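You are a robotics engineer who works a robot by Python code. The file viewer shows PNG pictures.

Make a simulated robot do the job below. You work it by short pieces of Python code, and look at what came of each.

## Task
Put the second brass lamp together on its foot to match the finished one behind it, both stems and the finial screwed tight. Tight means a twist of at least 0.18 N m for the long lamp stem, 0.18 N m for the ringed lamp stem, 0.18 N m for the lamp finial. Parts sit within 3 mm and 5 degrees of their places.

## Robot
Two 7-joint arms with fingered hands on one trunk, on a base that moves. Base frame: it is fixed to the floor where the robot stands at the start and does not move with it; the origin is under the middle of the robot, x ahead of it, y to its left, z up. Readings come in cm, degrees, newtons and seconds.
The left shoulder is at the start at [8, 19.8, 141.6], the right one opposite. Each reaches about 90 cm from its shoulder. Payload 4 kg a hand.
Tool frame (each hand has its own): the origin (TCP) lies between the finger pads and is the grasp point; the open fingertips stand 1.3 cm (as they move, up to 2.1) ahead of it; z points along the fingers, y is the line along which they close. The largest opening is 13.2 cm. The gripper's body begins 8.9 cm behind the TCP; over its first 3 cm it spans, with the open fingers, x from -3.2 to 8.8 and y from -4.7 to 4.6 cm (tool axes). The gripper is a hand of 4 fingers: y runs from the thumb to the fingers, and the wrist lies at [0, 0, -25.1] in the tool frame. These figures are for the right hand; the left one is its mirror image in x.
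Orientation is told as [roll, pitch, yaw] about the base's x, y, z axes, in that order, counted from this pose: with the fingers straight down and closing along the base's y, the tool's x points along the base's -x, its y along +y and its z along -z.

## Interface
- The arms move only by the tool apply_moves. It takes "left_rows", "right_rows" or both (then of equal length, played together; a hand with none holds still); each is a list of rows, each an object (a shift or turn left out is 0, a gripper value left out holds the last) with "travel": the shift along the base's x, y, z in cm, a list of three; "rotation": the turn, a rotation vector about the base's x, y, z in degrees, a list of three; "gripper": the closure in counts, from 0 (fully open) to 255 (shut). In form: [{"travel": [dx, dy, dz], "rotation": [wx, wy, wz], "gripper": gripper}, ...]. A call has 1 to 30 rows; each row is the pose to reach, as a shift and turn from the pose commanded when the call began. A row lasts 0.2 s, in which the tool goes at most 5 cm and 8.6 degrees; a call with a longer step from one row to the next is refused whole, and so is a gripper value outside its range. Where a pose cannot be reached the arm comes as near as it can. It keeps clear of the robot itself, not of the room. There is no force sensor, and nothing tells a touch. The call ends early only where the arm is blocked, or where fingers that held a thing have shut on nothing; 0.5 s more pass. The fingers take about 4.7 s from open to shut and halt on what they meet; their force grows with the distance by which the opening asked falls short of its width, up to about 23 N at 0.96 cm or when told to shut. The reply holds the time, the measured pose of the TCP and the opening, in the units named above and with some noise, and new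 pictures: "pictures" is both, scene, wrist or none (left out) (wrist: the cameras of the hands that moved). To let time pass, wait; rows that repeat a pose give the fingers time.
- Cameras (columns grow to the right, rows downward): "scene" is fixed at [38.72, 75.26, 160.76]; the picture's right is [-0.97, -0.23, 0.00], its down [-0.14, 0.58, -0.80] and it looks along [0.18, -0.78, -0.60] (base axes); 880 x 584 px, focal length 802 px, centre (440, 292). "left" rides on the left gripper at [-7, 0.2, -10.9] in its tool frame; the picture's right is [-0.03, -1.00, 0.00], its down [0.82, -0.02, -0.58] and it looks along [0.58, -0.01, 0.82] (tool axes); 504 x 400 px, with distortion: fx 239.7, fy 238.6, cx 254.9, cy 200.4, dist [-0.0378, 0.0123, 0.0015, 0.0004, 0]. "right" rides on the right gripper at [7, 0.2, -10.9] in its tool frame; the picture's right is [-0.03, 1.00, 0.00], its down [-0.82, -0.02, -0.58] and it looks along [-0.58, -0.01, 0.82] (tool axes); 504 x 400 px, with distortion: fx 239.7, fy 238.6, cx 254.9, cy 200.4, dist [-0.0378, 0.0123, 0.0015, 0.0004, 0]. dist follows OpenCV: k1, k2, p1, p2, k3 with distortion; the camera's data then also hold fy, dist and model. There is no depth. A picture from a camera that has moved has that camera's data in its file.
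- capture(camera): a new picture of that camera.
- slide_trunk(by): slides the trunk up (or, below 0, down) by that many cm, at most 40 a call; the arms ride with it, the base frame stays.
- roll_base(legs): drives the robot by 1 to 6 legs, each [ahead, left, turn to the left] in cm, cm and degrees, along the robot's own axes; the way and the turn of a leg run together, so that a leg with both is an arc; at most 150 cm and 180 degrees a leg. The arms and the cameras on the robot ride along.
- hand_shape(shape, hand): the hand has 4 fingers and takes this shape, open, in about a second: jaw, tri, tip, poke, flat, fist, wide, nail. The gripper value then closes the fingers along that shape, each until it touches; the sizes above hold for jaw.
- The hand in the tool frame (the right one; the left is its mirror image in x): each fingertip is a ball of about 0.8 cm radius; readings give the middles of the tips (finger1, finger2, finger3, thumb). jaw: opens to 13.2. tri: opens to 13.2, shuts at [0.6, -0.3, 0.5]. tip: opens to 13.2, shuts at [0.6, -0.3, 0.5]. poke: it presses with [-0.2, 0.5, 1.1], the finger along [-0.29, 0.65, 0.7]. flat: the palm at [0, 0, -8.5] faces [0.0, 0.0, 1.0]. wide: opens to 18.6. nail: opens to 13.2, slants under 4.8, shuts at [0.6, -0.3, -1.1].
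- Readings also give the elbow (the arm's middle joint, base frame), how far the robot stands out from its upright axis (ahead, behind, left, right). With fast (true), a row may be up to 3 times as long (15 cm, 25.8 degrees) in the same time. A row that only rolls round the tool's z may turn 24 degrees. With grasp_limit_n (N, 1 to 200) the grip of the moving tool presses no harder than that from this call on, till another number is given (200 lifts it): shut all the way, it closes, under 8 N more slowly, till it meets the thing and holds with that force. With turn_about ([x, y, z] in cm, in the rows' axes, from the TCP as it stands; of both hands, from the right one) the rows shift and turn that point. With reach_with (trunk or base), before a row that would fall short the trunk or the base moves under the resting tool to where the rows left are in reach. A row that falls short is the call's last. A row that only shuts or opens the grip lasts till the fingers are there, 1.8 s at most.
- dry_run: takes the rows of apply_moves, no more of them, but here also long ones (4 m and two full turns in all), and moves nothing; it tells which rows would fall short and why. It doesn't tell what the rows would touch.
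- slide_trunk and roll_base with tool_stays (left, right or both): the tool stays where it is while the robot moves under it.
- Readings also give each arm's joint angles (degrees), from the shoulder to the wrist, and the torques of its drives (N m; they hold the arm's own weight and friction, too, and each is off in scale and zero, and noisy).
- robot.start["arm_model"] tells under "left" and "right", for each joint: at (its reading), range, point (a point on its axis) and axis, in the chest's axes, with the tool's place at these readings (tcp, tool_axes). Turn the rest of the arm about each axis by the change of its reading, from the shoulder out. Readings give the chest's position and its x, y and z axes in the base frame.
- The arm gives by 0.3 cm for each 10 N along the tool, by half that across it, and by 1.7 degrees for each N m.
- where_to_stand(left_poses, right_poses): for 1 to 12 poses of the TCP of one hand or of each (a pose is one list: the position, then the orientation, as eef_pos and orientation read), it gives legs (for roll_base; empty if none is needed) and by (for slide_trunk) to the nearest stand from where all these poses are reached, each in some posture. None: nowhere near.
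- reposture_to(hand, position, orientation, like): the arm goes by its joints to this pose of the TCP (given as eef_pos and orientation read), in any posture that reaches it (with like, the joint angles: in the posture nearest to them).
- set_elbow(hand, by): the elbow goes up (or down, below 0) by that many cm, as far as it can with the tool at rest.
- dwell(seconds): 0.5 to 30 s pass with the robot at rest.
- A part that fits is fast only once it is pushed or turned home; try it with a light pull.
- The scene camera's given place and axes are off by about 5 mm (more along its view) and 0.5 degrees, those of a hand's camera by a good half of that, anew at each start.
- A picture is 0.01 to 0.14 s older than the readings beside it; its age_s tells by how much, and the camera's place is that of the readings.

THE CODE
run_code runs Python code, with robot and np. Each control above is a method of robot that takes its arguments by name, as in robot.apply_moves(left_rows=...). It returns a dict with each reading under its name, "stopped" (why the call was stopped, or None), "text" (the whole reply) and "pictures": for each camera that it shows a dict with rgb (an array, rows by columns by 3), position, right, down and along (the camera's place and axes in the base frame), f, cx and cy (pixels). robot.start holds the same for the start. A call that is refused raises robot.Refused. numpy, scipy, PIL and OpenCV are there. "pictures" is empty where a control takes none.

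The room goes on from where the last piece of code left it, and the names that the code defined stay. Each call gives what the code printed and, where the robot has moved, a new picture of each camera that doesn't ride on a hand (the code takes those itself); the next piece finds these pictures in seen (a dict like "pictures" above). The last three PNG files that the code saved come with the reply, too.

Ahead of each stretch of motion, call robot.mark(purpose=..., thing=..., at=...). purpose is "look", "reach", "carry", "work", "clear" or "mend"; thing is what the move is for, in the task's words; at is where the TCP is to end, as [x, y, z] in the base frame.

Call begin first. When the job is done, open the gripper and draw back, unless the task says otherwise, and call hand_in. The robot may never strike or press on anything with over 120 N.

Request:
begin()

```text
The code runs in /workdir/runs/start0.
time_s: 0.0
left_eef_pos: [37.68, 9.59, 92.96]
left_orientation: [0.0, 0.1, 0.0]
left_gripper_width: 13.19
left_shape: jaw
left_fingertips: [[-1.87, 7.45, 0.47], [1.81, 7.39, 0.59], [1.86, -7.41, 0.43], [-1.75, -7.36, 0.45]]
left_joint angles: [-18.9, -27.3, 46.2, 89.6, 126.7, 139.0, -124.4]
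left_joint torques: [-0.05, 5.27, 9.96, 6.21, -0.01, -0.05, -0.07]
left_elbow: [9.66, 19.38, 111.87]
right_eef_pos: [36.08, -28.22, 101.29]
right_orientation: [0.0, 0.0, 0.0]
right_gripper_width: 13.17
right_shape: jaw
right_fingertips: [[1.85, 7.38, 0.6], [-1.84, 7.42, 0.44], [-1.76, -7.35, 0.45], [1.77, -7.43, 0.49]]
right_joint angles: [16.9, -40.4, 69.7, 87.6, 109.8, 159.6, 2.9]
right_joint torques: [1.21, 3.66, 9.52, 7.02, -0.11, -0.08, -0.25]
right_elbow: [8.27, -19.91, 115.96]
trunk travel left (down, up): [-82.5, 1.5]
robot x, y, heading: [0.15, 0.01, 0.2]
stands out: [47.1, 27.5, 29.1, 36.6]
chest position: [0.14, -0.02, 141.61]
chest axes: [[1.0, 0.0, -0.001], [0.0, 1.0, 0.0003], [0.001, -0.0003, 1.0]]
at 0 s; pictures: scene
```

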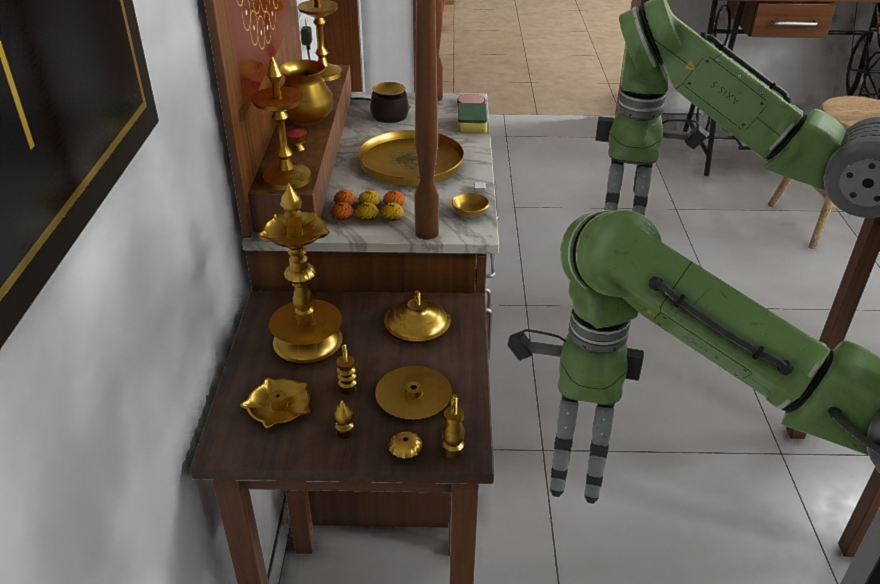

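```python
from PIL import Image
import json
print(robot.start.keys())
print(robot.start['arm_model'])
s=robot.start['pictures']['scene']
print({k:v for k,v in s.items() if k!='rgb'})
im=Image.fromarray(s['rgb'])
im.crop((180,160,520,500)).resize((1360,1360),Image.LANCZOS).save('crop.png')
l=robot.capture(camera='left'); r=robot.capture(camera='right')
print(l.keys())
L0=l['pictures']['left'];R0=r['pictures']['right']
print({k:v for k,v in L0.items() if k!='rgb'})
Image.fromarray(L0['rgb']).resize((1008,800),Image.LANCZOS).save('l.png')
Image.fromarray(R0['rgb']).resize((1008,800),Image.LANCZOS).save('r.png')
```

```text
dict_keys(['stopped', 'text', 'time_s', 'left_eef_pos', 'left_orientation', 'left_gripper_width', 'left_shape', 'left_fingertips', 'left_joint angles', 'left_joint torques', 'left_elbow', 'right_eef_pos', 'right_orientation', 'right_gripper_width', 'right_shape', 'right_fingertips', 'right_joint angles', 'right_joint torques', 'right_elbow', 'trunk travel left (down, up)', 'robot x, y, heading', 'stands out', 'chest position', 'chest axes', 'pictures', 'arm_model'])
{'left': {'at': [-18.85, -27.33, 46.19, 89.57, 126.75, 139.04, -124.4], 'range': [[-107.0, 107.0], [-66.0, 124.0], [-26.0, 95.0], [2.0, 147.0], [-164.0, 164.0], [-164.0, 164.0], [-172.0, 172.0]], 'point': [[7.84, 19.8, 10.02], [7.85, 19.8, 0.02], [0.57, 22.28, -14.91], [8.95, 19.42, -29.63], [18.79, 16.06, -29.95], [37.42, 9.7, -23.37], [37.42, 9.7, -30.37]], 'axis': [[-0.001, 0.0003, 1.0], [-0.3232, -0.9463, 0.0], [-0.3232, -0.9463, 0.0], [-0.3232, -0.9463, 0.0], [-0.8975, 0.3065, -0.3172], [-0.4897, 0.7147, 0.4994], [-0.0011, 0.0003, 1.0]], 'slides': [False, False, False, False, False, False, False], 'tcp': [37.44, 9.7, -48.5], 'tool_axes': [[-1.0, 0.0, -0.0011], [0.0, 1.0, -0.0003], [0.0011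, -0.0003, -1.0]]}, 'right': {'at': [16.94, -40.41, 69.69, 87.65, 109.84, 159.55, 2.9], 'range': [[-107.0, 107.0], [-66.0, 124.0], [-26.0, 95.0], [2.0, 147.0], [-164.0, 164.0], [-164.0, 164.0], [-172.0, 172.0]], 'point': [[7.84, -19.71, 10.03], [7.85, -19.71, 0.03], [-2.55, -16.54, -12.77], [8.33, -19.85, -25.65], [18.21, -22.86, -24.43], [35.9, -28.25, -15.01], [35.91, -28.25, -22.01]], 'axis': [[0.001, -0.0003, -1.0], [-0.2913, -0.9566, 0.0], [-0.2913, -0.9566, 0.0], [-0.2913, -0.9566, 0.0], [0.8525, -0.2596, 0.4538], [0.8656, 0.0436, -0.4989], [0.0015, -0.0004, -1.0]], 'slides': [False, False, False, False, False, False, False], 'tcp': [35.94, -28.26, -40.15], 'tool_axes': [[-1.0, 0.0001, -0.0015], [0.0001, 1.0, -0.0004], [0.0015, -0.0004, -1.0]]}}
{'position': array([ 38.72,  75.26, 160.76]), 'right': array([-0.9739, -0.2272,  0.    ]), 'down': array([-0.1358,  0.5821, -0.8017]), 'along': array([ 0.1821, -0.7807, -0.5977]), 'f': 802.3, 'cx': 440.0, 'cy': 292.0, 'age_s': 0.051}
dict_keys(['stopped', 'text', 'taken', 'pictures'])
{'position': array([ 44.61,   9.78, 103.8 ]), 'right': array([ 2.660e-02, -9.997e-01, -1.000e-04]), 'down': array([-0.8151, -0.0217,  0.579 ]), 'along': array([-0.5788, -0.0153, -0.8153]), 'f': 239.7, 'cx': 254.9, 'cy': 200.4, 'fy': 238.6, 'dist': array([-0.0378,  0.0123,  0.0015,  0.0004,  0.    ]), 'model': 'radial', 'age_s': 0.051}
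at 0 s; pictures: crop.png, l.png, r.png
```

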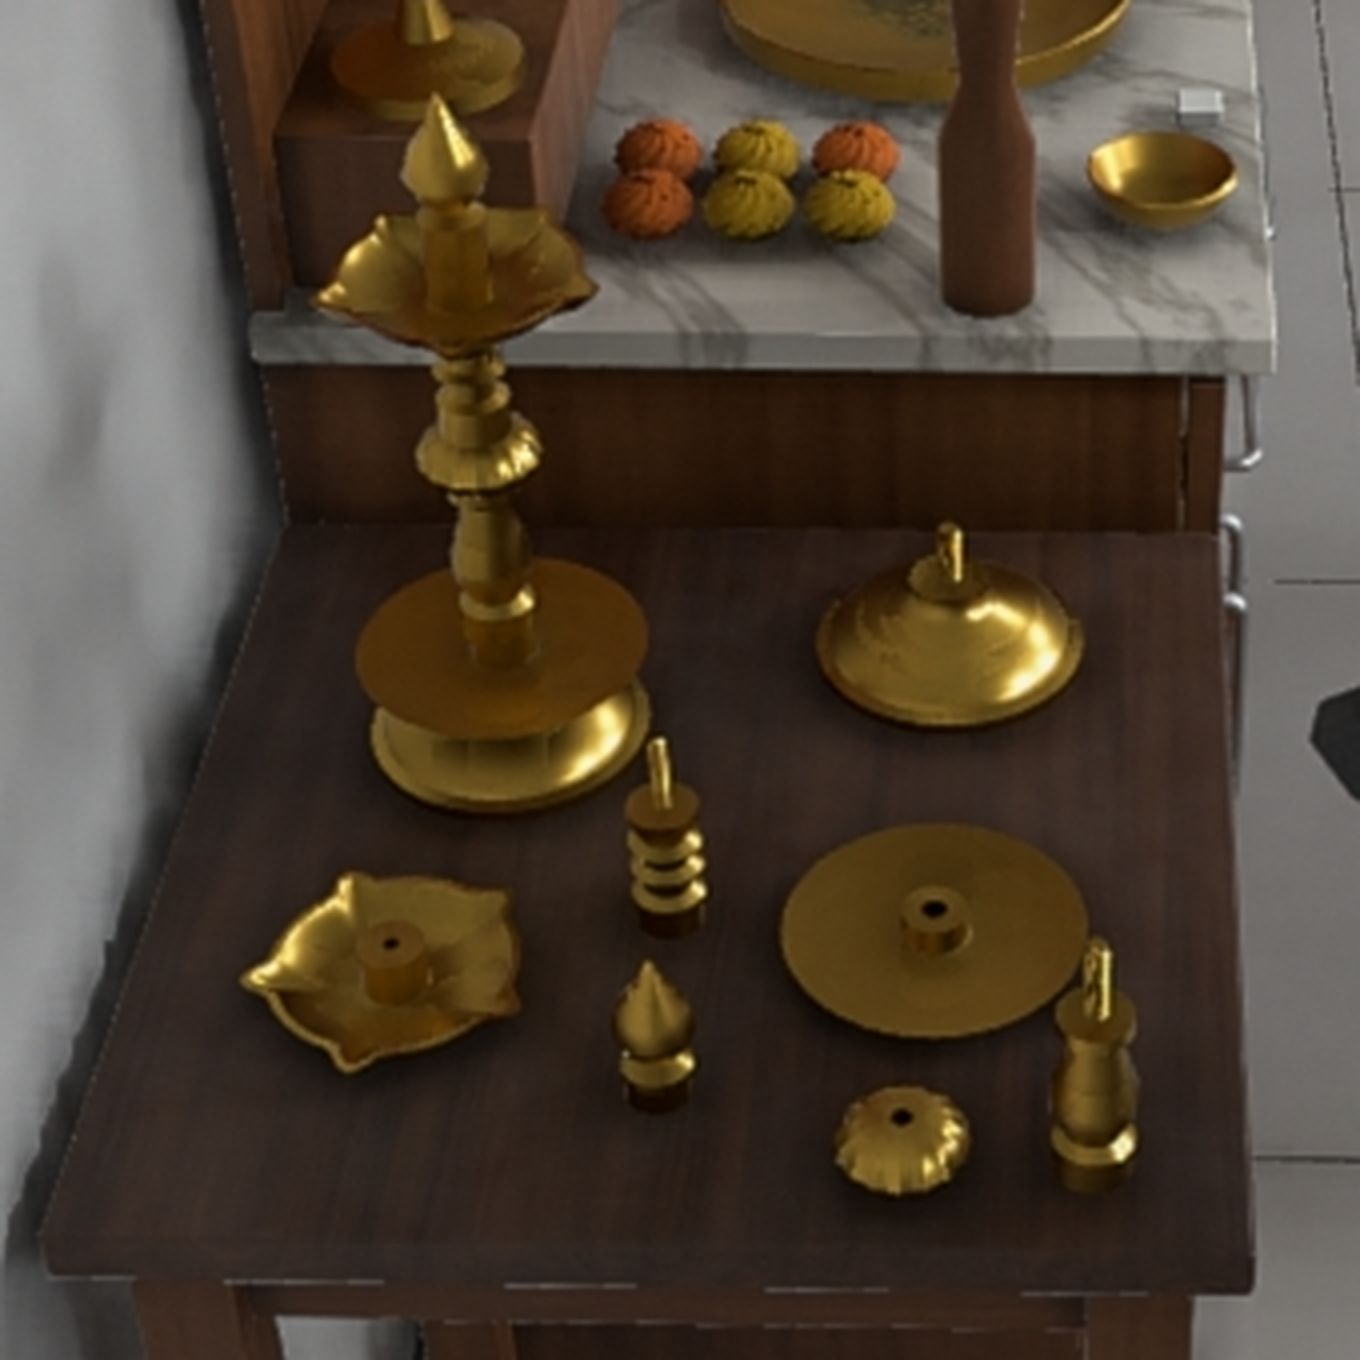

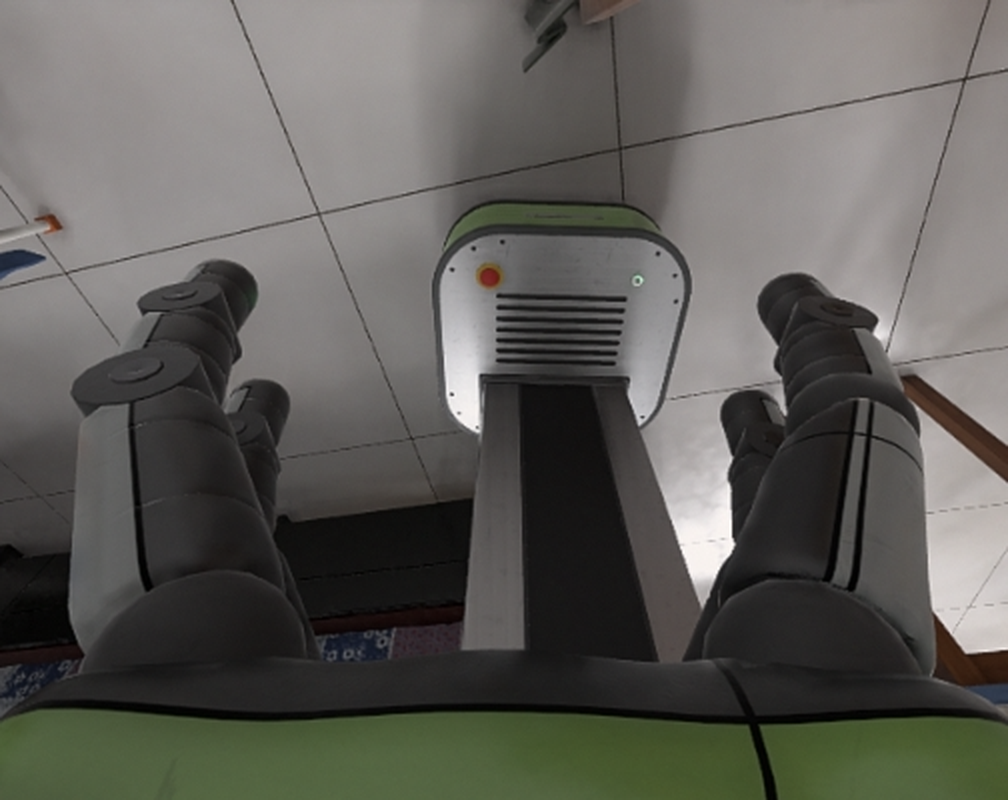

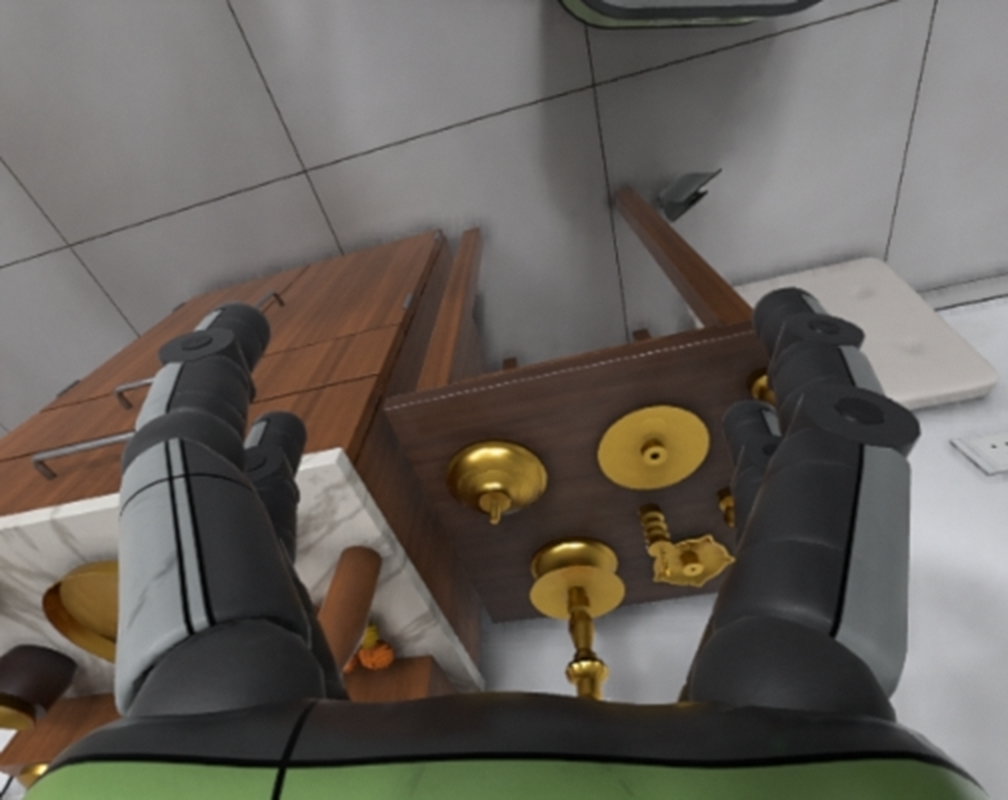

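```python
import cv2
from scipy.spatial.transform import Rotation as Rot
def cap(cam,n=1):
    ims=[];
    for i in range(n):
        p=robot.capture(camera=cam)['pictures'][cam]; ims.append(p)
    q=dict(ims[-1]); q['rgb']=np.mean([i['rgb'].astype(float) for i in ims],0)
    for k in ['position','right','down','along']: q[k]=np.mean([i[k] for i in ims],0)
    return q
def zoom(p,box,scale,name,gamma=1.0,grid=None,pts=None,curves=None):
    x0,y0,x1,y1=box
    a=np.clip(p['rgb'],0,255).astype(np.float32)/255
    a=a**gamma
    W=int((x1-x0)*scale);H=int((y1-y0)*scale)
    # output pixel (u,v) <-> source coordinate (x0+u/scale, y0+v/scale), pixel centres at integer coords
    M=np.array([[1/scale,0,x0],[0,1/scale,y0]],np.float32)
    o=cv2.warpAffine(a,M,(W,H),flags=cv2.INTER_CUBIC|cv2.WARP_INVERSE_MAP)
    o=np.ascontiguousarray(np.clip(o*255,0,255).astype(np.uint8))
    if grid:
        for x in range(int(np.ceil(x0/grid))*grid,int(x1),grid):
            u=int((x-x0)*scale); cv2.line(o,(u,0),(u,10),(0,255,255),1); cv2.putText(o,str(x),(u+2,22),0,0.4,(0,255,255),1)
            for y in range(int(np.ceil(y0/grid))*grid,int(y1),grid):
                v=int((y-y0)*scale); cv2.circle(o,(u,v),1,(0,255,255),-1)
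        for y in range(int(np.ceil(y0/grid))*grid,int(y1),grid):
            v=int((y-y0)*scale); cv2.line(o,(0,v),(10,v),(0,255,255),1); cv2.putText(o,str(y),(12,v+4),0,0.4,(0,255,255),1)
    if pts is not None:
        for x,y in pts:
            cv2.drawMarker(o,(int(round((x-x0)*scale)),int(round((y-y0)*scale))),(255,0,255),cv2.MARKER_CROSS,10,1)
    if curves is not None:
        for c in curves:
            c=(np.array(c)-[x0,y0])*scale
            for q in c: cv2.circle(o,(int(round(q[0])),int(round(q[1]))),1,(0,255,255),-1)
    if name: Image.fromarray(o).save(name)
    return o
def ray(p,u,v):
    if 'dist' in p:
        K=np.array([[p['f'],0,p['cx']],[0,p['fy'],p['cy']],[0,0,1]])
        x,y=cv2.undistortPoints(np.array([[[u,v]]],float),K,np.array(p['dist']))[0,0]
    else: x,y=(u-p['cx'])/p['f'],(v-p['cy'])/p['f']
    d=x*np.array(p['right'])+y*np.array(p['down'])+np.array(p['along'])
    return np.array(p['position']),d/np.linalg.norm(d)
def proj(p,X):
    X=np.atleast_2d(X)-p['position']
    c=np.stack([X@p['right'],X@p['down'],X@p['along']],1)
    x=c[:,0]/c[:,2];y=c[:,1]/c[:,2]
    if 'dist' in p:
        k1,k2,p1,p2,k3=p['dist'];r2=x*x+y*y;f=1+k1*r2+k2*r2*r2
        xd=x*f+2*p1*x*y+p2*(r2+2*x*x);yd=y*f+p1*(r2+2*y*y)+2*p2*x*y
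        return np.stack([xd*p['f']+p['cx'],yd*p['fy']+p['cy']],1)
    return np.stack([x*p['f']+p['cx'],y*p['f']+p['cy']],1)
def onz(p,u,v,z):
    o,d=ray(p,u,v); return o+d*(z-o[2])/d[2]
def tri(obs):
    A=np.zeros((3,3));b=np.zeros(3);rs=[]
    for p,u,v in obs:
        o,d=ray(p,u,v);M=np.eye(3)-np.outer(d,d);A+=M;b+=M@o;rs.append((o,M))
    X=np.linalg.solve(A,b)
    return X,[np.linalg.norm(M@(X-o)) for o,M in rs]
np.set_printoptions(precision=2,suppress=True)
S0=cap('scene',12);R0=cap('right',12)
zoom(S0,(245,175,365,375),7,'a.png',0.7,10)
zoom(S0,(320,280,480,470),7,'b.png',0.7,10)
zoom(R0,(200,170,400,360),6,'c.png',0.8,10)
```

```text
at 0 s; pictures: a.png, b.png, c.png
```

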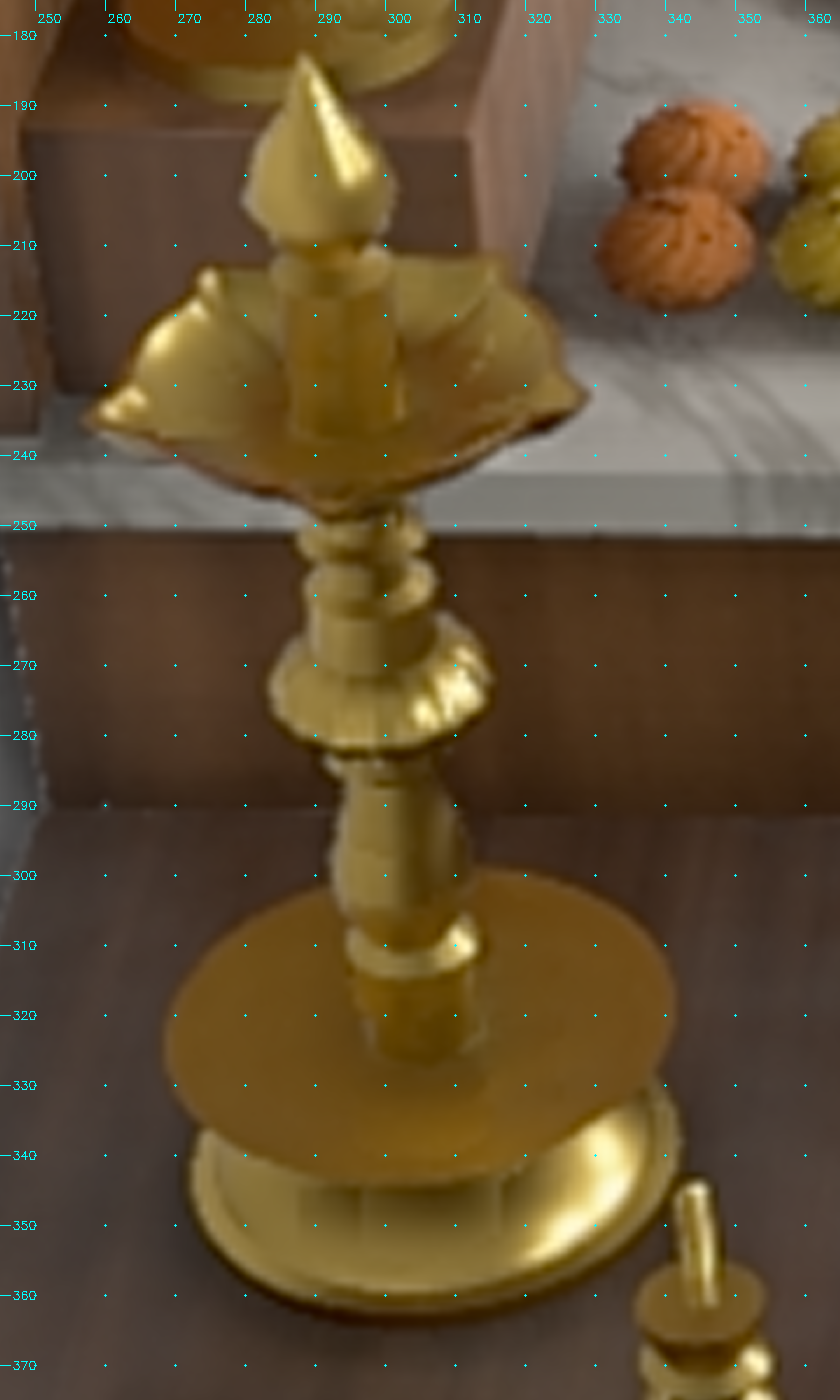

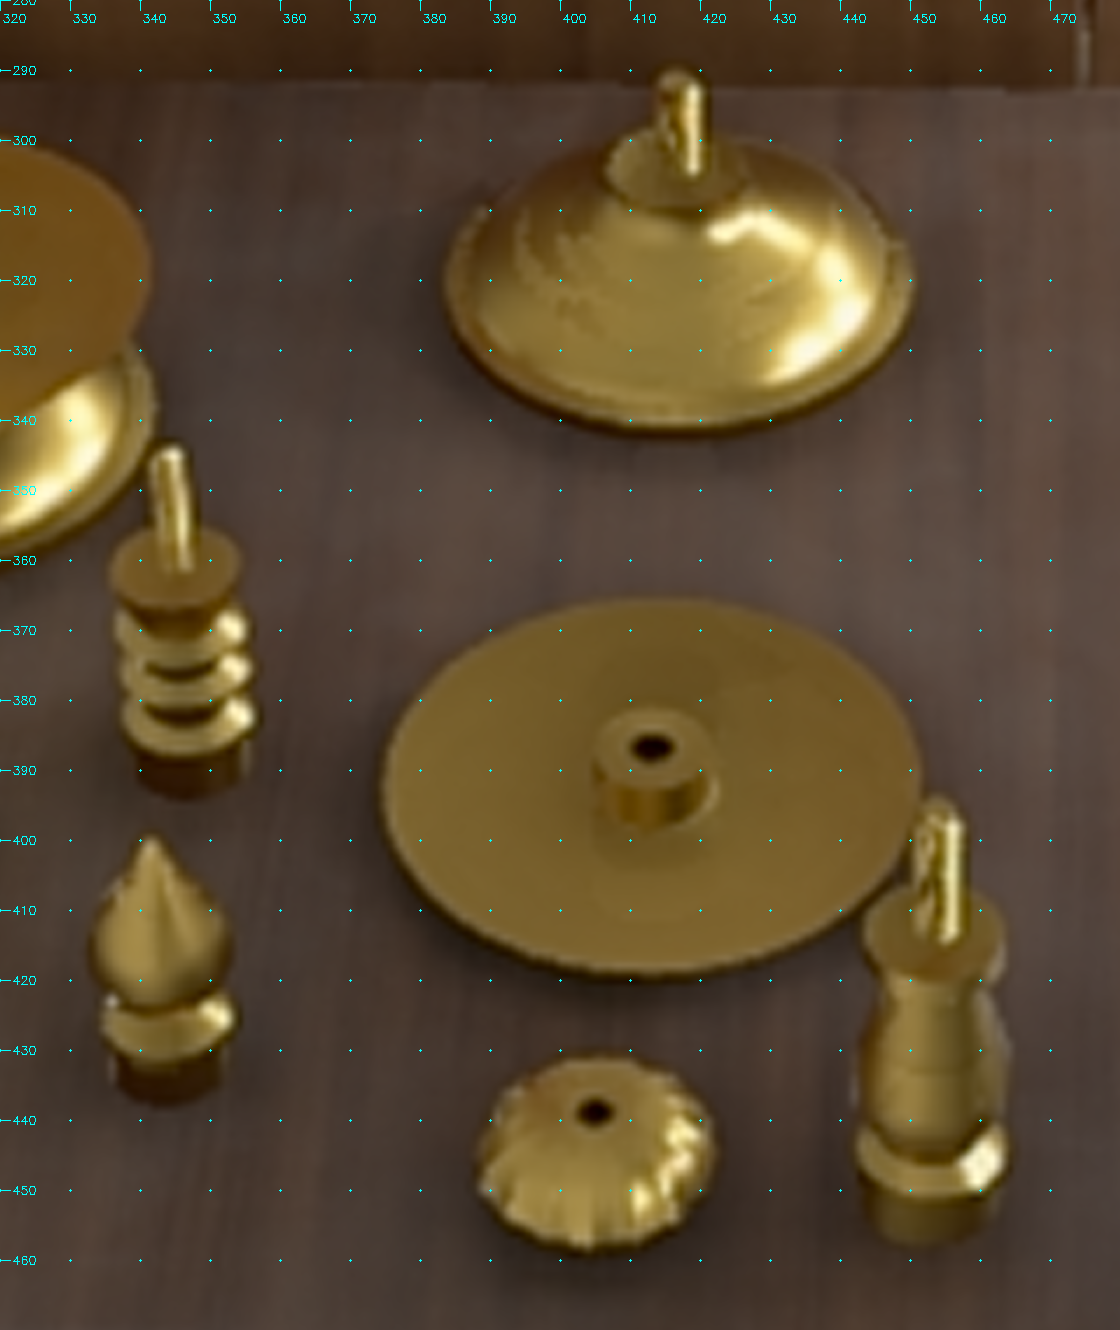

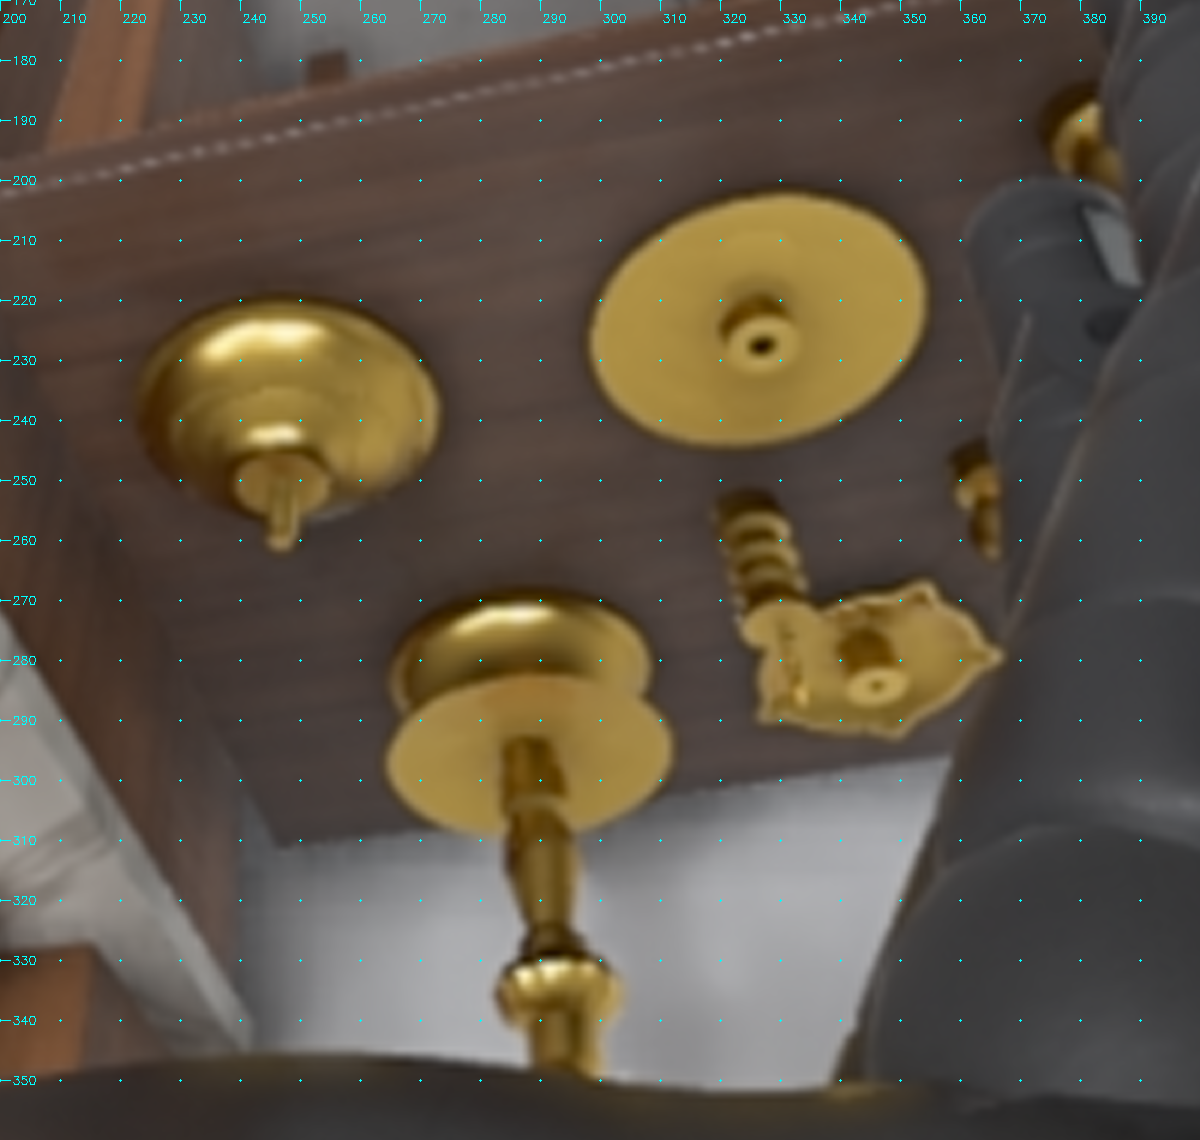

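```python
zoom(S0,(235,365,325,440),12,'a.png',0.7,10)
P={}
P['stud']=tri([(S0,417.2,291.5),(R0,246.8,259.7)])
P['foot_top']=tri([(S0,416.8,304),(R0,247,250.3)])
P['plate_hole']=tri([(S0,413.1,386.7),(R0,327,227.5)])
P['bowl_hole']=tri([(S0,277.2,395.5),(R0,346.2,284.2)])
P['ring_tip']=tri([(S0,344,345),(R0,333.2,286.3)])
P['table_c1']=tri([(S0,483.6,293),(R0,192.7,203.5)])
P['table_c2']=tri([(S0,251,290.5),(R0,246,311)])
for k,v in P.items(): print(k,v)
```

```text
stud (array([ 67.44, -30.75,  79.03]), [np.float64(0.006421260758918401), np.float64(0.006421260758941204)])
foot_top (array([ 67.57, -30.78,  76.29]), [np.float64(0.0013248814985232066), np.float64(0.0013248814985101554)])
plate_hole (array([ 63.8 , -13.48,  73.59]), [np.float64(0.06526161816853278), np.float64(0.06526161816852608)])
bowl_hole (array([83.2 , -5.83, 74.42]), [np.float64(0.12730880858117544), np.float64(0.12730880858116322)])
ring_tip (array([ 74.23, -12.4 ,  81.  ]), [np.float64(0.007454332781732225), np.float64(0.007454332781742895)])
table_c1 (array([ 57.71, -41.65,  72.37]), [np.float64(0.06325102679166855), np.float64(0.06325102679168661)])
table_c2 (array([ 99.75, -32.78,  71.96]), [np.float64(0.3092121376187129), np.float64(0.30921213761870914)])
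at 0 s; pictures: a.png
```

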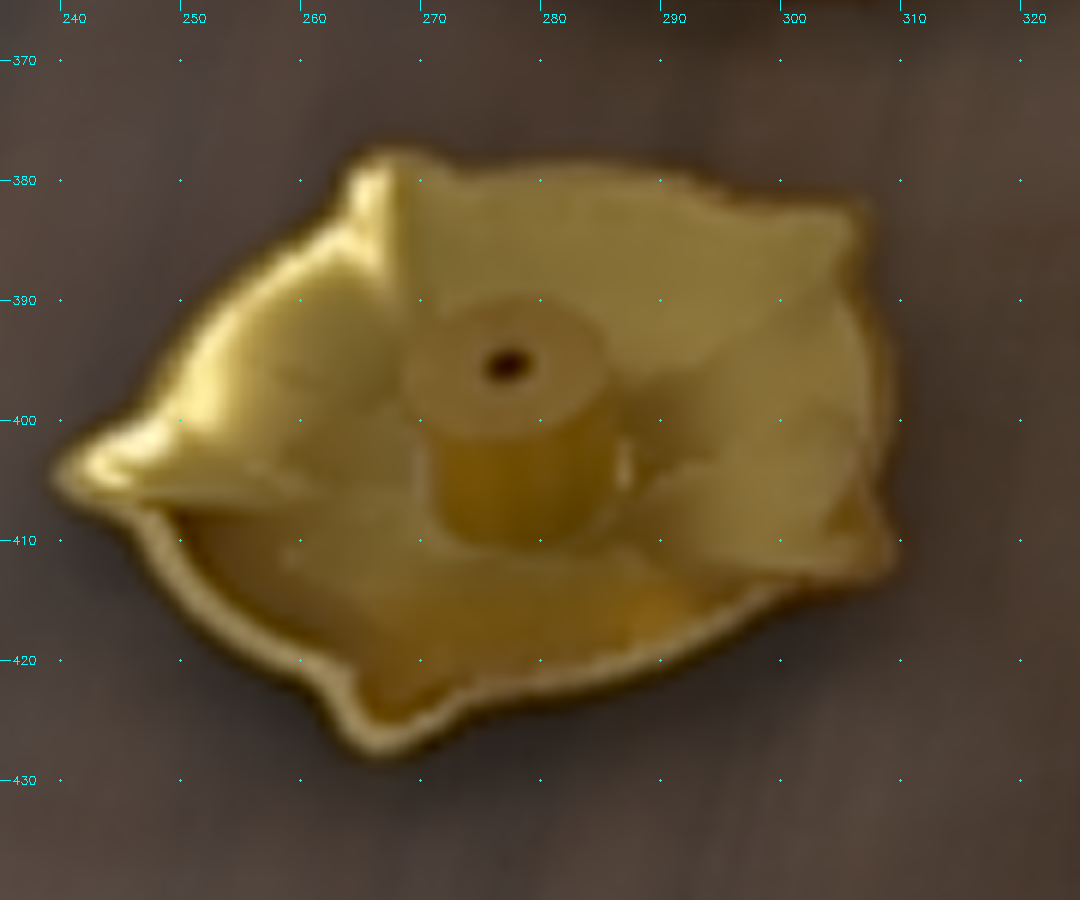

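```python
ZT=72.0
def hz(p,u,v,xy):
    o,d=ray(p,u,v); t=((np.array(xy)-o[:2])@d[:2])/(d[:2]@d[:2]); X=o+t*d; return X, t*(d@p['along'])/p['f']
for n,(u,v) in dict(c1=(483.6,293),c2=(251,290.5),c3=(191,470),c4=(493,474.5),foot=(417,321.5),plate=(413,393.5),ring=(346.8,388.5),fin=(343.7,432),long=(452.5,451.3),knop=(405.4,449),ref=(307,342),bowl=(279,407)).items():
    print(n,onz(S0,u,v,ZT))
def col(name,xy,l):
    print(name)
    for n,u,v,w in l:
        X,s=hz(S0,u,v,xy); print('  ',n,X,'dia',round(w*s,2))
col('long',onz(S0,452.5,451.3,ZT)[:2],[('tip',454,396.5,7),('top',453.4,413.5,20),('belly',453.2,433,21.5),('ring',453,444.5,21.5),('base',452.5,451.3,19)])
col('ring',onz(S0,346.8,388.5,ZT)[:2],[('tip',344,345,5),('top',345.2,361,18.7),('r1',345.7,370,19),('r2',346,376.3,19),('r3',346.8,382.5,19.5),('base',346.8,388.5,17)])
col('fin',onz(S0,343.7,432,ZT)[:2],[('tip',341.5,399.5,1),('bulb',342.7,415.5,20.5),('ring',344,425.5,19.5),('base',343.7,432,17)])
col('ref',onz(S0,307,342,ZT)[:2],[('tip',288.3,182.5,1),('bulb',290.5,202,21.5),('ring',292,213,19),('bowl',293,228,70),('knop',299.5,272.5,32),('ring',304,309.5,19),('plate',305,321.5,73.5),('foot',307,341,70)])
col('foot',[67.5,-30.77],[('tip',417.2,291.5,7.5),('top',416.8,304,20),('rim',417,320.5,67.5)])
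col('plate',[63.8,-13.48],[('hole',413.1,386.7,6),('hub',413.1,386.7,17.5),('hub_b',413.1,392,17.5),('rim',413,392.2,77.7)])
col('bowl',[83.2,-5.83],[('hole',277.2,395.5,4),('hub',277.2,395.5,17),('hub_b',278.5,405,17),('rim',277,400,63)])
col('knop',onz(S0,405.4,449,ZT)[:2],[('hole',405,438.7,5),('mid',405.3,445,34)])
print(tri([(S0,498,245),(R0,171,224)]),tri([(S0,244,239),(R0,241,346)]), tri([(S0,427,234),(R0,180,280)]))
```

```text
c1 [ 57.85 -42.21  72.  ]
c2 [100.02 -33.16  72.  ]
c3 [90.7   8.76 72.  ]
c4 [48.6  -0.21 72.  ]
foot [ 67.74 -31.28  72.  ]
plate [ 63.82 -13.54  72.  ]
ring [ 74.38 -12.24  72.  ]
fin [71.85 -3.18 72.  ]
long [55.13 -3.15 72.  ]
knop [61.95 -2.02 72.  ]
ref [ 84.64 -21.6   72.  ]
bowl [83.32 -5.91 72.  ]
long
   tip [55.03 -3.18 83.07] dia 0.97
   top [55.08 -3.17 79.77] dia 2.81
   belly [55.07 -3.17 75.84] dia 3.08
   ring [55.08 -3.17 73.45] dia 3.12
   base [55.13 -3.15 72.  ] dia 2.78
ring
   tip [ 74.2  -12.32  81.07] dia 0.76
   top [ 74.24 -12.3   77.82] dia 2.9
   r1 [ 74.29 -12.28  75.95] dia 2.97
   r2 [ 74.33 -12.26  74.62] dia 2.99
   r3 [ 74.3  -12.28  73.29] dia 3.09
   base [ 74.38 -12.24  72.  ] dia 2.71
fin
   tip [71.7  -3.25 78.73] dia 0.14
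   bulb [71.76 -3.22 75.47] dia 3.02
   ring [71.72 -3.24 73.36] dia 2.91
   base [71.85 -3.18 72.  ] dia 2.55
ref
   tip [ 84.38 -21.72 102.81] dia 0.15
   bulb [ 84.42 -21.7   99.5 ] dia 3.23
   ring [ 84.41 -21.71  97.57] dia 2.88
   bowl [ 84.54 -21.65  94.91] dia 10.76
   knop [ 84.43 -21.7   86.51] dia 5.12
   ring [ 84.46 -21.68  79.01] dia 3.15
   plate [ 84.54 -21.64  76.47] dia 12.31
   foot [ 84.62 -21.61  72.22] dia 11.94
foot
   tip [ 67.45 -30.78  79.  ] dia 1.28
   top [ 67.56 -30.75  76.32] dia 3.45
   rim [ 67.59 -30.75  72.67] dia 11.83
plate
   hole [ 63.76 -13.49  73.53] dia 0.94
   hub [ 63.76 -13.49  73.53] dia 2.75
   hub_b [ 63.78 -13.49  72.38] dia 2.76
   rim [ 63.8  -13.48  72.34] dia 12.27
bowl
   hole [83.24 -5.81 74.58] dia 0.61
   hub [83.24 -5.81 74.58] dia 2.6
   hub_b [83.28 -5.79 72.56] dia 2.63
   rim [83.37 -5.74 73.66] dia 9.69
knop
   hole [61.96 -2.02 74.18] dia 0.72
   mid [61.95 -2.02 72.85] dia 4.96
(array([ 55.5, -43.1,  81.9]), [np.float64(0.46383942814146695), np.float64(0.46383942814146567)]) (array([100.04, -33.97,  82.26]), [np.float64(0.5016808513815335), np.float64(0.501680851381507)]) (array([ 69.02, -43.97,  82.4 ]), [np.float64(0.19231659520115832), np.float64(0.1923165952011423)])
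at 0 s; pictures: none, as the robot has not moved
```

```python
L0=cap('left',8)
zoom(L0,(200,0,380,230),5,'a.png',0.7,10)
zoom(R0,(130,0,430,360),3.5,'b.png',0.7,20)
zoom(S0,(380,0,520,300),4,'c.png',0.7,20)
print(tri([(L0,262,36),(R0,360.5,85)]))
for uv in [(310,96),(238,115),(332,110),(360,85)]: print(uv,onz(R0,*uv,0))
for uv in [(293,12),(262,36)]: print(uv,onz(L0,*uv,0))
print(robot.where_to_stand(left_poses=[[83.2,-5.8,74.5,0,0,0],[55,-3,76,0,0,0],[67.5,-30.8,77,0,0,0],[67.5,-30.8,104,0,0,0]]))
```

```text
(array([44.21,  7.81, 23.  ]), [np.float64(0.031586774634561096), np.float64(0.03158677463456308)])
(310, 96) [52.23 -4.34  0.  ]
(238, 115) [ 59.77 -36.59   0.  ]
(332, 110) [58.48  6.32  0.  ]
(360, 85) [48.05 16.87  0.  ]
(293, 12) [51.46 -3.16  0.  ]
(262, 36) [44.13  7.23  0.  ]
{'stopped': None, 'text': 'legs: [[22.5, -15.0, 0.0]]\nby: -20.0', 'legs': [[22.5, -15.0, 0.0]], 'by': -20.0, 'pictures': {}}
at 0 s; pictures: scene, a.png, b.png, c.png
```

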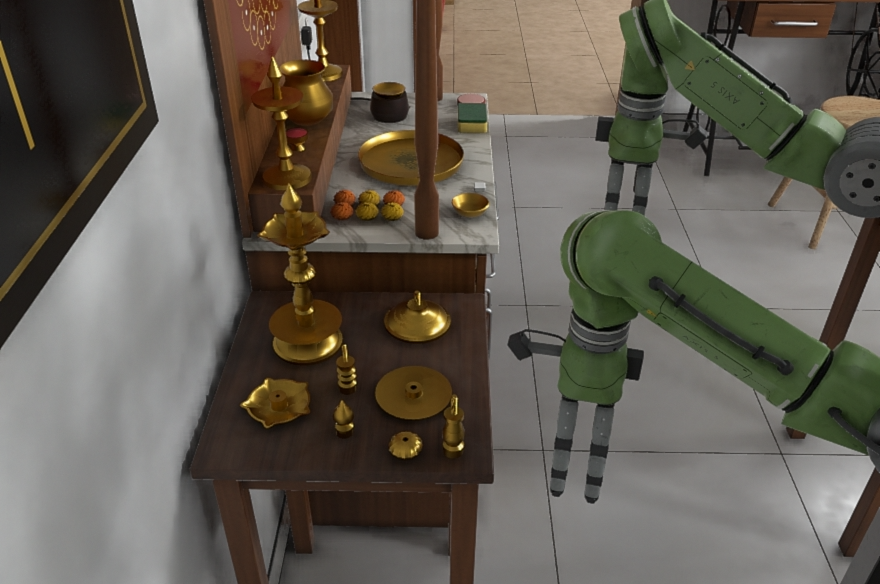

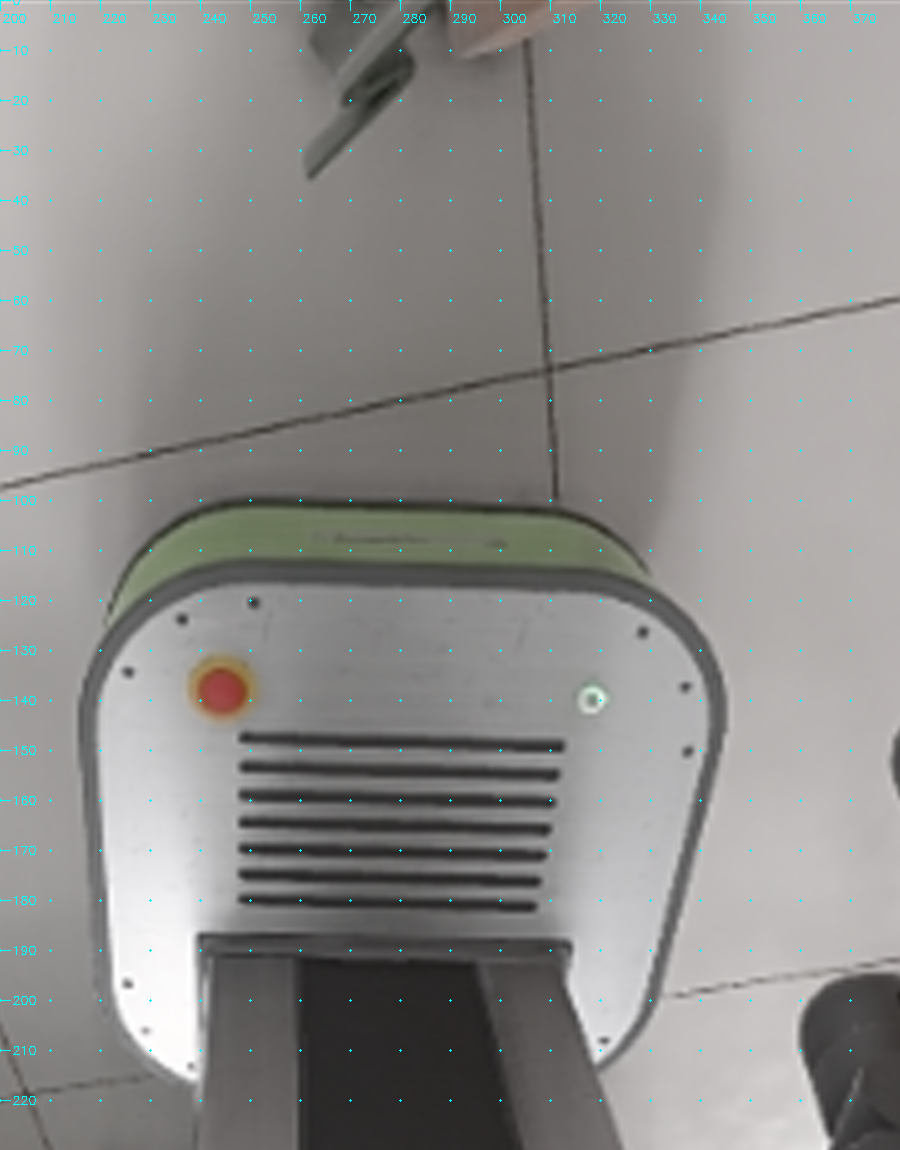

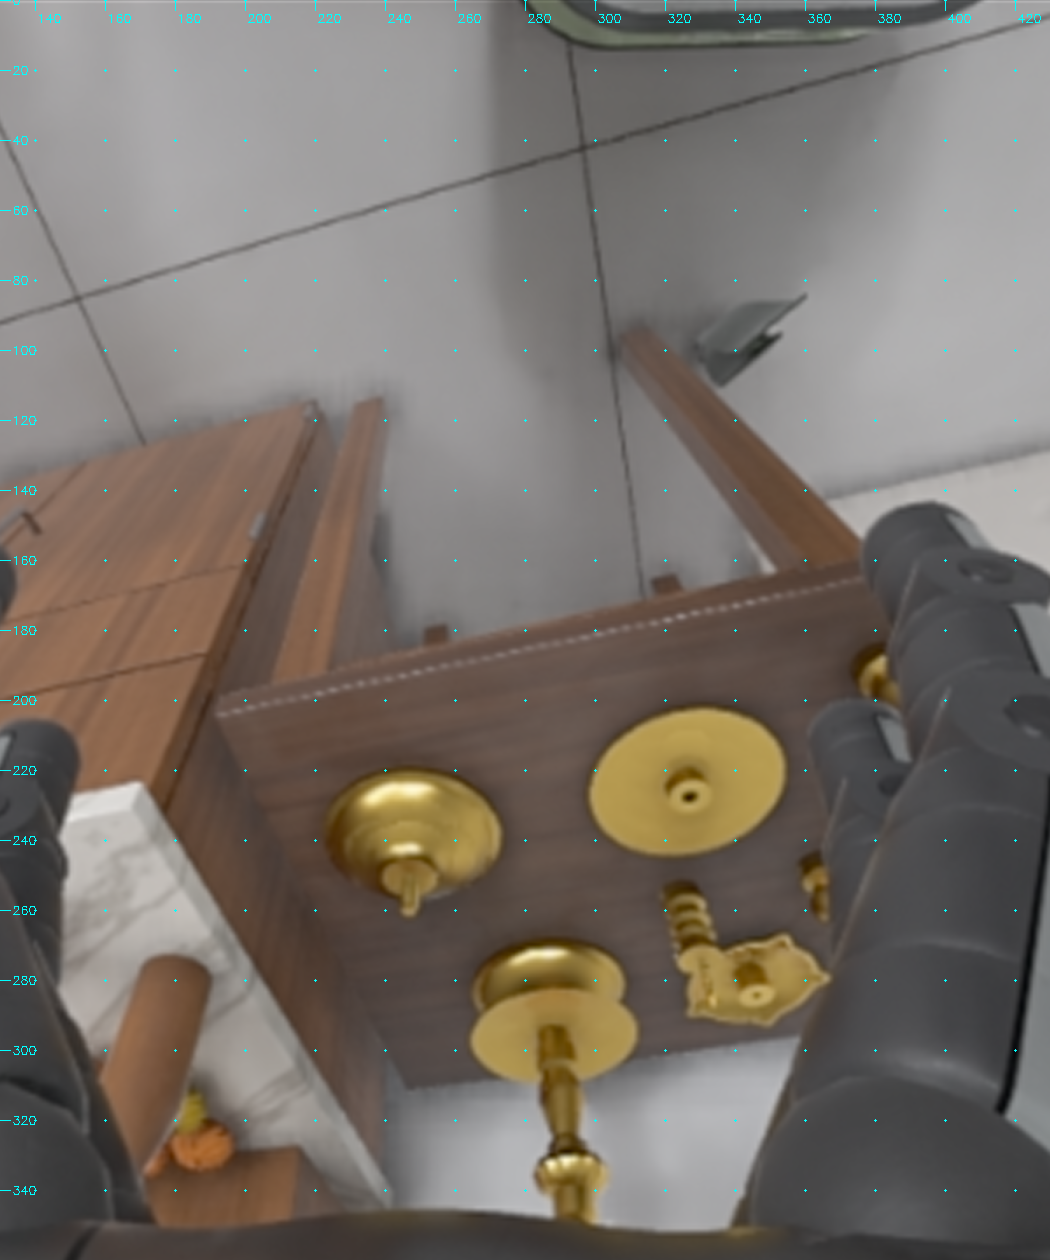

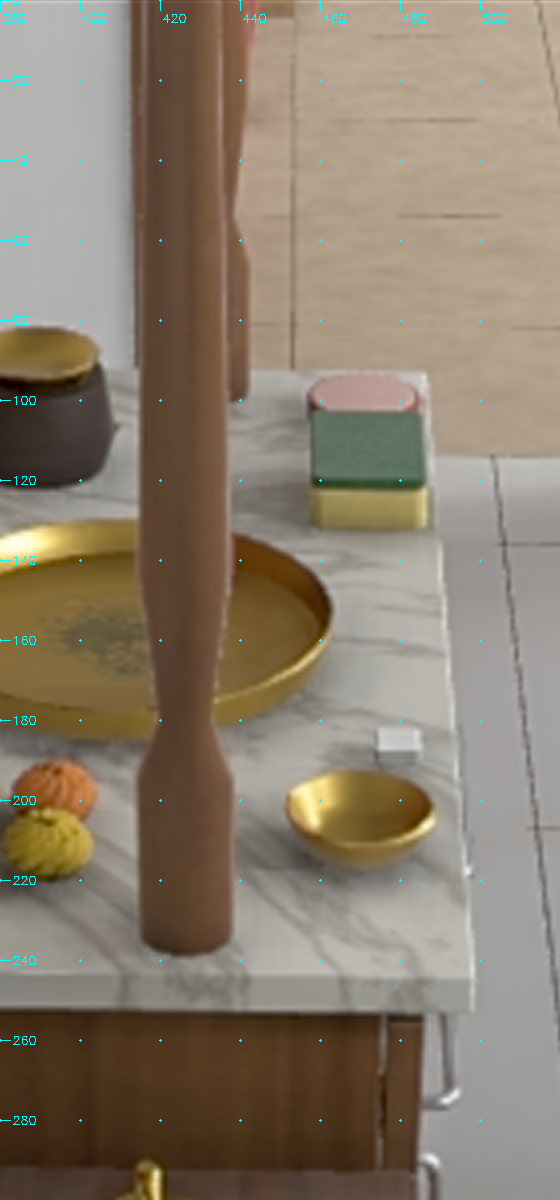

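```python
for z in (0,3,6,10,20,25,30): print(z,onz(L0,275,100.5,z),onz(R0,330,13,z),'|',onz(L0,275,112,z),onz(R0,330,9,z),'|',onz(L0,216,145,z),onz(L0,345,145,z))
from scipy.optimize import least_squares
AM=robot.start['arm_model']
RD=np.diag([-1.,1,-1])
def Rori(o): return Rot.from_euler('xyz',o,degrees=True).as_matrix()@RD
def ori(R): return Rot.from_matrix(R@RD).as_euler('xyz',degrees=True)
def Rz(a): return Rot.from_euler('z',a,degrees=True).as_matrix()
def rod(a,t):
    K=np.array([[0,-a[2],a[1]],[a[2],0,-a[0]],[-a[1],a[0],0]]);return np.eye(3)+np.sin(t)*K+(1-np.cos(t))*K@K
def fk(h,q,full=False):
    m=AM[h];R=np.eye(3);t=np.zeros(3);pts=[];axs=[]
    for i in range(7):
        a=np.array(m['axis'][i]);a=a/np.linalg.norm(a);p=np.array(m['point'][i])
        pts.append(R@p+t);axs.append(R@a)
        Ri=rod(a,np.radians(q[i]-m['at'][i]));t=t+R@(p-Ri@p);R=R@Ri
    out=(R@np.array(m['tcp'])+t,R@np.array(m['tool_axes']).T)
    return out+(np.array(pts),np.array(axs)) if full else out
def ik(h,chest,head,pos,R,q0):
    p=Rz(-head)@(np.array(pos)-chest);Rt=Rz(-head)@R;rg=np.array(AM[h]['range']);q0=np.clip(q0,rg[:,0]+1,rg[:,1]-1)
    def f(q):
        a,b=fk(h,q);return np.r_[a-p,Rot.from_matrix(b@Rt.T).as_rotvec()*30,(q-q0)*0.001]
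    r=least_squares(f,q0,bounds=(rg[:,0],rg[:,1]));return r.x,np.linalg.norm(r.fun[:6])
for ch,hd in [((26,-17,128),0),((26,-15,126),0),((28,-20,128),0),((28,-22,128),12)]:
    print(ch,hd)
    for n,p in dict(bowl=[83.2,-5.8,74.5],long=[55,-3,77],longup=[55,-3,88],plate=[63.8,-13.5,73.5],f0=[67.5,-30.8,77],f1=[67.5,-30.8,94],f2=[67.5,-30.8,103]).items():
        print('  ',n,*ik('left',np.array(ch),hd,p,Rori([0,0,60]),np.array(AM['left']['at'])))
```

```text
0 [21.85  0.91  0.  ] [22.67  0.21  0.  ] | [17.19  0.57  0.  ] [21.46  0.03  0.  ] | [ 1.68 26.45  0.  ] [  3.37 -32.65   0.  ]
3 [22.51  1.17  3.  ] [22.84 -0.55  3.  ] | [17.98  0.84  3.  ] [21.67 -0.72  3.  ] | [ 2.92 25.97  3.  ] [  4.56 -31.42   3.  ]
6 [23.17  1.42  6.  ] [23.01 -1.31  6.  ] | [18.77  1.1   6.  ] [21.87 -1.48  6.  ] | [ 4.16 25.49  6.  ] [  5.75 -30.2    6.  ]
10 [24.04  1.77 10.  ] [23.24 -2.32 10.  ] | [19.83  1.46 10.  ] [22.15 -2.48 10.  ] | [ 5.81 24.85 10.  ] [  7.34 -28.56  10.  ]
20 [26.24  2.62 20.  ] [23.82 -4.85 20.  ] | [22.47  2.34 20.  ] [22.83 -4.99 20.  ] | [ 9.95 23.24 20.  ] [ 11.32 -24.47  20.  ]
25 [27.33  3.05 25.  ] [24.11 -6.11 25.  ] | [23.79  2.79 25.  ] [23.17 -6.25 25.  ] | [12.02 22.44 25.  ] [ 13.3  -22.43  25.  ]
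30 [28.43  3.47 30.  ] [24.4  -7.37 30.  ] | [25.11  3.23 30.  ] [23.52 -7.5  30.  ] | [14.09 21.63 30.  ] [ 15.29 -20.39  30.  ]
(26, -17, 128) 0
   bowl [ -9.87  21.02  18.07  53.92 142.45 113.88 -57.67] 0.0005159545754604885
   long [-15.32 -38.32  32.58 110.59 131.27 132.6  -63.4 ] 0.00037104813357638386
   longup [-15.32 -52.55  63.12 107.44 105.69 164.   -88.98] 0.00021015765478670632
   plate [-28.56 -14.68  29.14  86.35 135.66 125.82 -45.8 ] 0.00034981605683198885
   f0 [-44.96  14.09  21.85  64.23 136.32 124.77 -28.75] 0.0004667088358368521
   f1 [-44.95   7.14  59.25  51.64 105.73 164.   -59.34] 0.0003543118936736792
   f2 [-44.95   9.09  87.45  21.48 105.73 164.   -59.34] 0.0005997387667980797
(26, -15, 126) 0
   bowl [-12.11  21.14  19.5   55.39 140.02 118.36 -57.86] 0.0004887345561395242
   long [-20.24 -37.19  33.9  112.13 126.07 139.97 -63.69] 0.00036768838473788247
   longup [-20.23 -57.88  74.02 101.88 105.7  164.   -84.07] 0.00030230826675344626
   plate [-31.43 -12.99  30.08  87.01 132.17 131.28 -46.42] 0.0003437076341027049
   f0 [-46.62  17.34  21.68  63.08 134.36 127.92 -29.04] 0.0004811878803100044
   f1 [-46.61  11.17  61.32  45.53 105.73 164.   -57.68] 0.00039559624788122717
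   f2 [-46.6   16.22  85.84  15.96 105.73 164.   -57.69] 0.0006194062352927351
(28, -20, 128) 0
   bowl [ -6.73  14.33  21.65  59.47 140.5  117.49 -62.76] 0.0004072922200455589
   long [ -8.3  -43.26  32.21 114.32 133.06 129.89 -68.63] 0.0003707728734512528
   longup [ -8.3  -56.34  59.82 114.13 107.25 162.33 -94.44] 0.0001816130938420503
   plate [-25.45 -20.82  30.07  91.73 135.49 126.09 -49.08] 0.0003528765690948571
   f0 [-44.04   5.86  25.17  71.9  133.49 129.28 -32.49] 0.0004069514665096189
   f1 [-44.03  -4.97  71.6   51.39 105.73 164.   -60.26] 0.0003996935507134748
   f2 [-44.02  -0.92  95.    24.38 105.73 164.   -60.27] 1.188075979216761
(28, -22, 128) 12
   bowl [-17.3   26.31  15.22  49.2  144.15 110.63 -60.55] 0.0006230559279545376
   long [-16.87 -36.33  34.48 107.04 130.86 133.21 -74.27] 0.0003014689177947909
   longup [-16.87 -50.77  65.79 102.68 106.89 162.73 -98.24] 0.00020779763307396138
   plate [-33.2  -14.06  29.62  85.06 135.86 125.5  -52.96] 0.0003268371850066814
   f0 [-51.67  11.85  23.09  65.92 135.64 125.88 -34.71] 0.0004380081496068551
   f1 [-51.66   4.11  62.58  51.34 105.74 164.   -64.63] 0.0003653403359385021
   f2 [-51.65   6.24  90.7   21.09 105.74 164.   -64.63] 0.0006146354929258744
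at 0 s; pictures: none, as the robot has not moved
```

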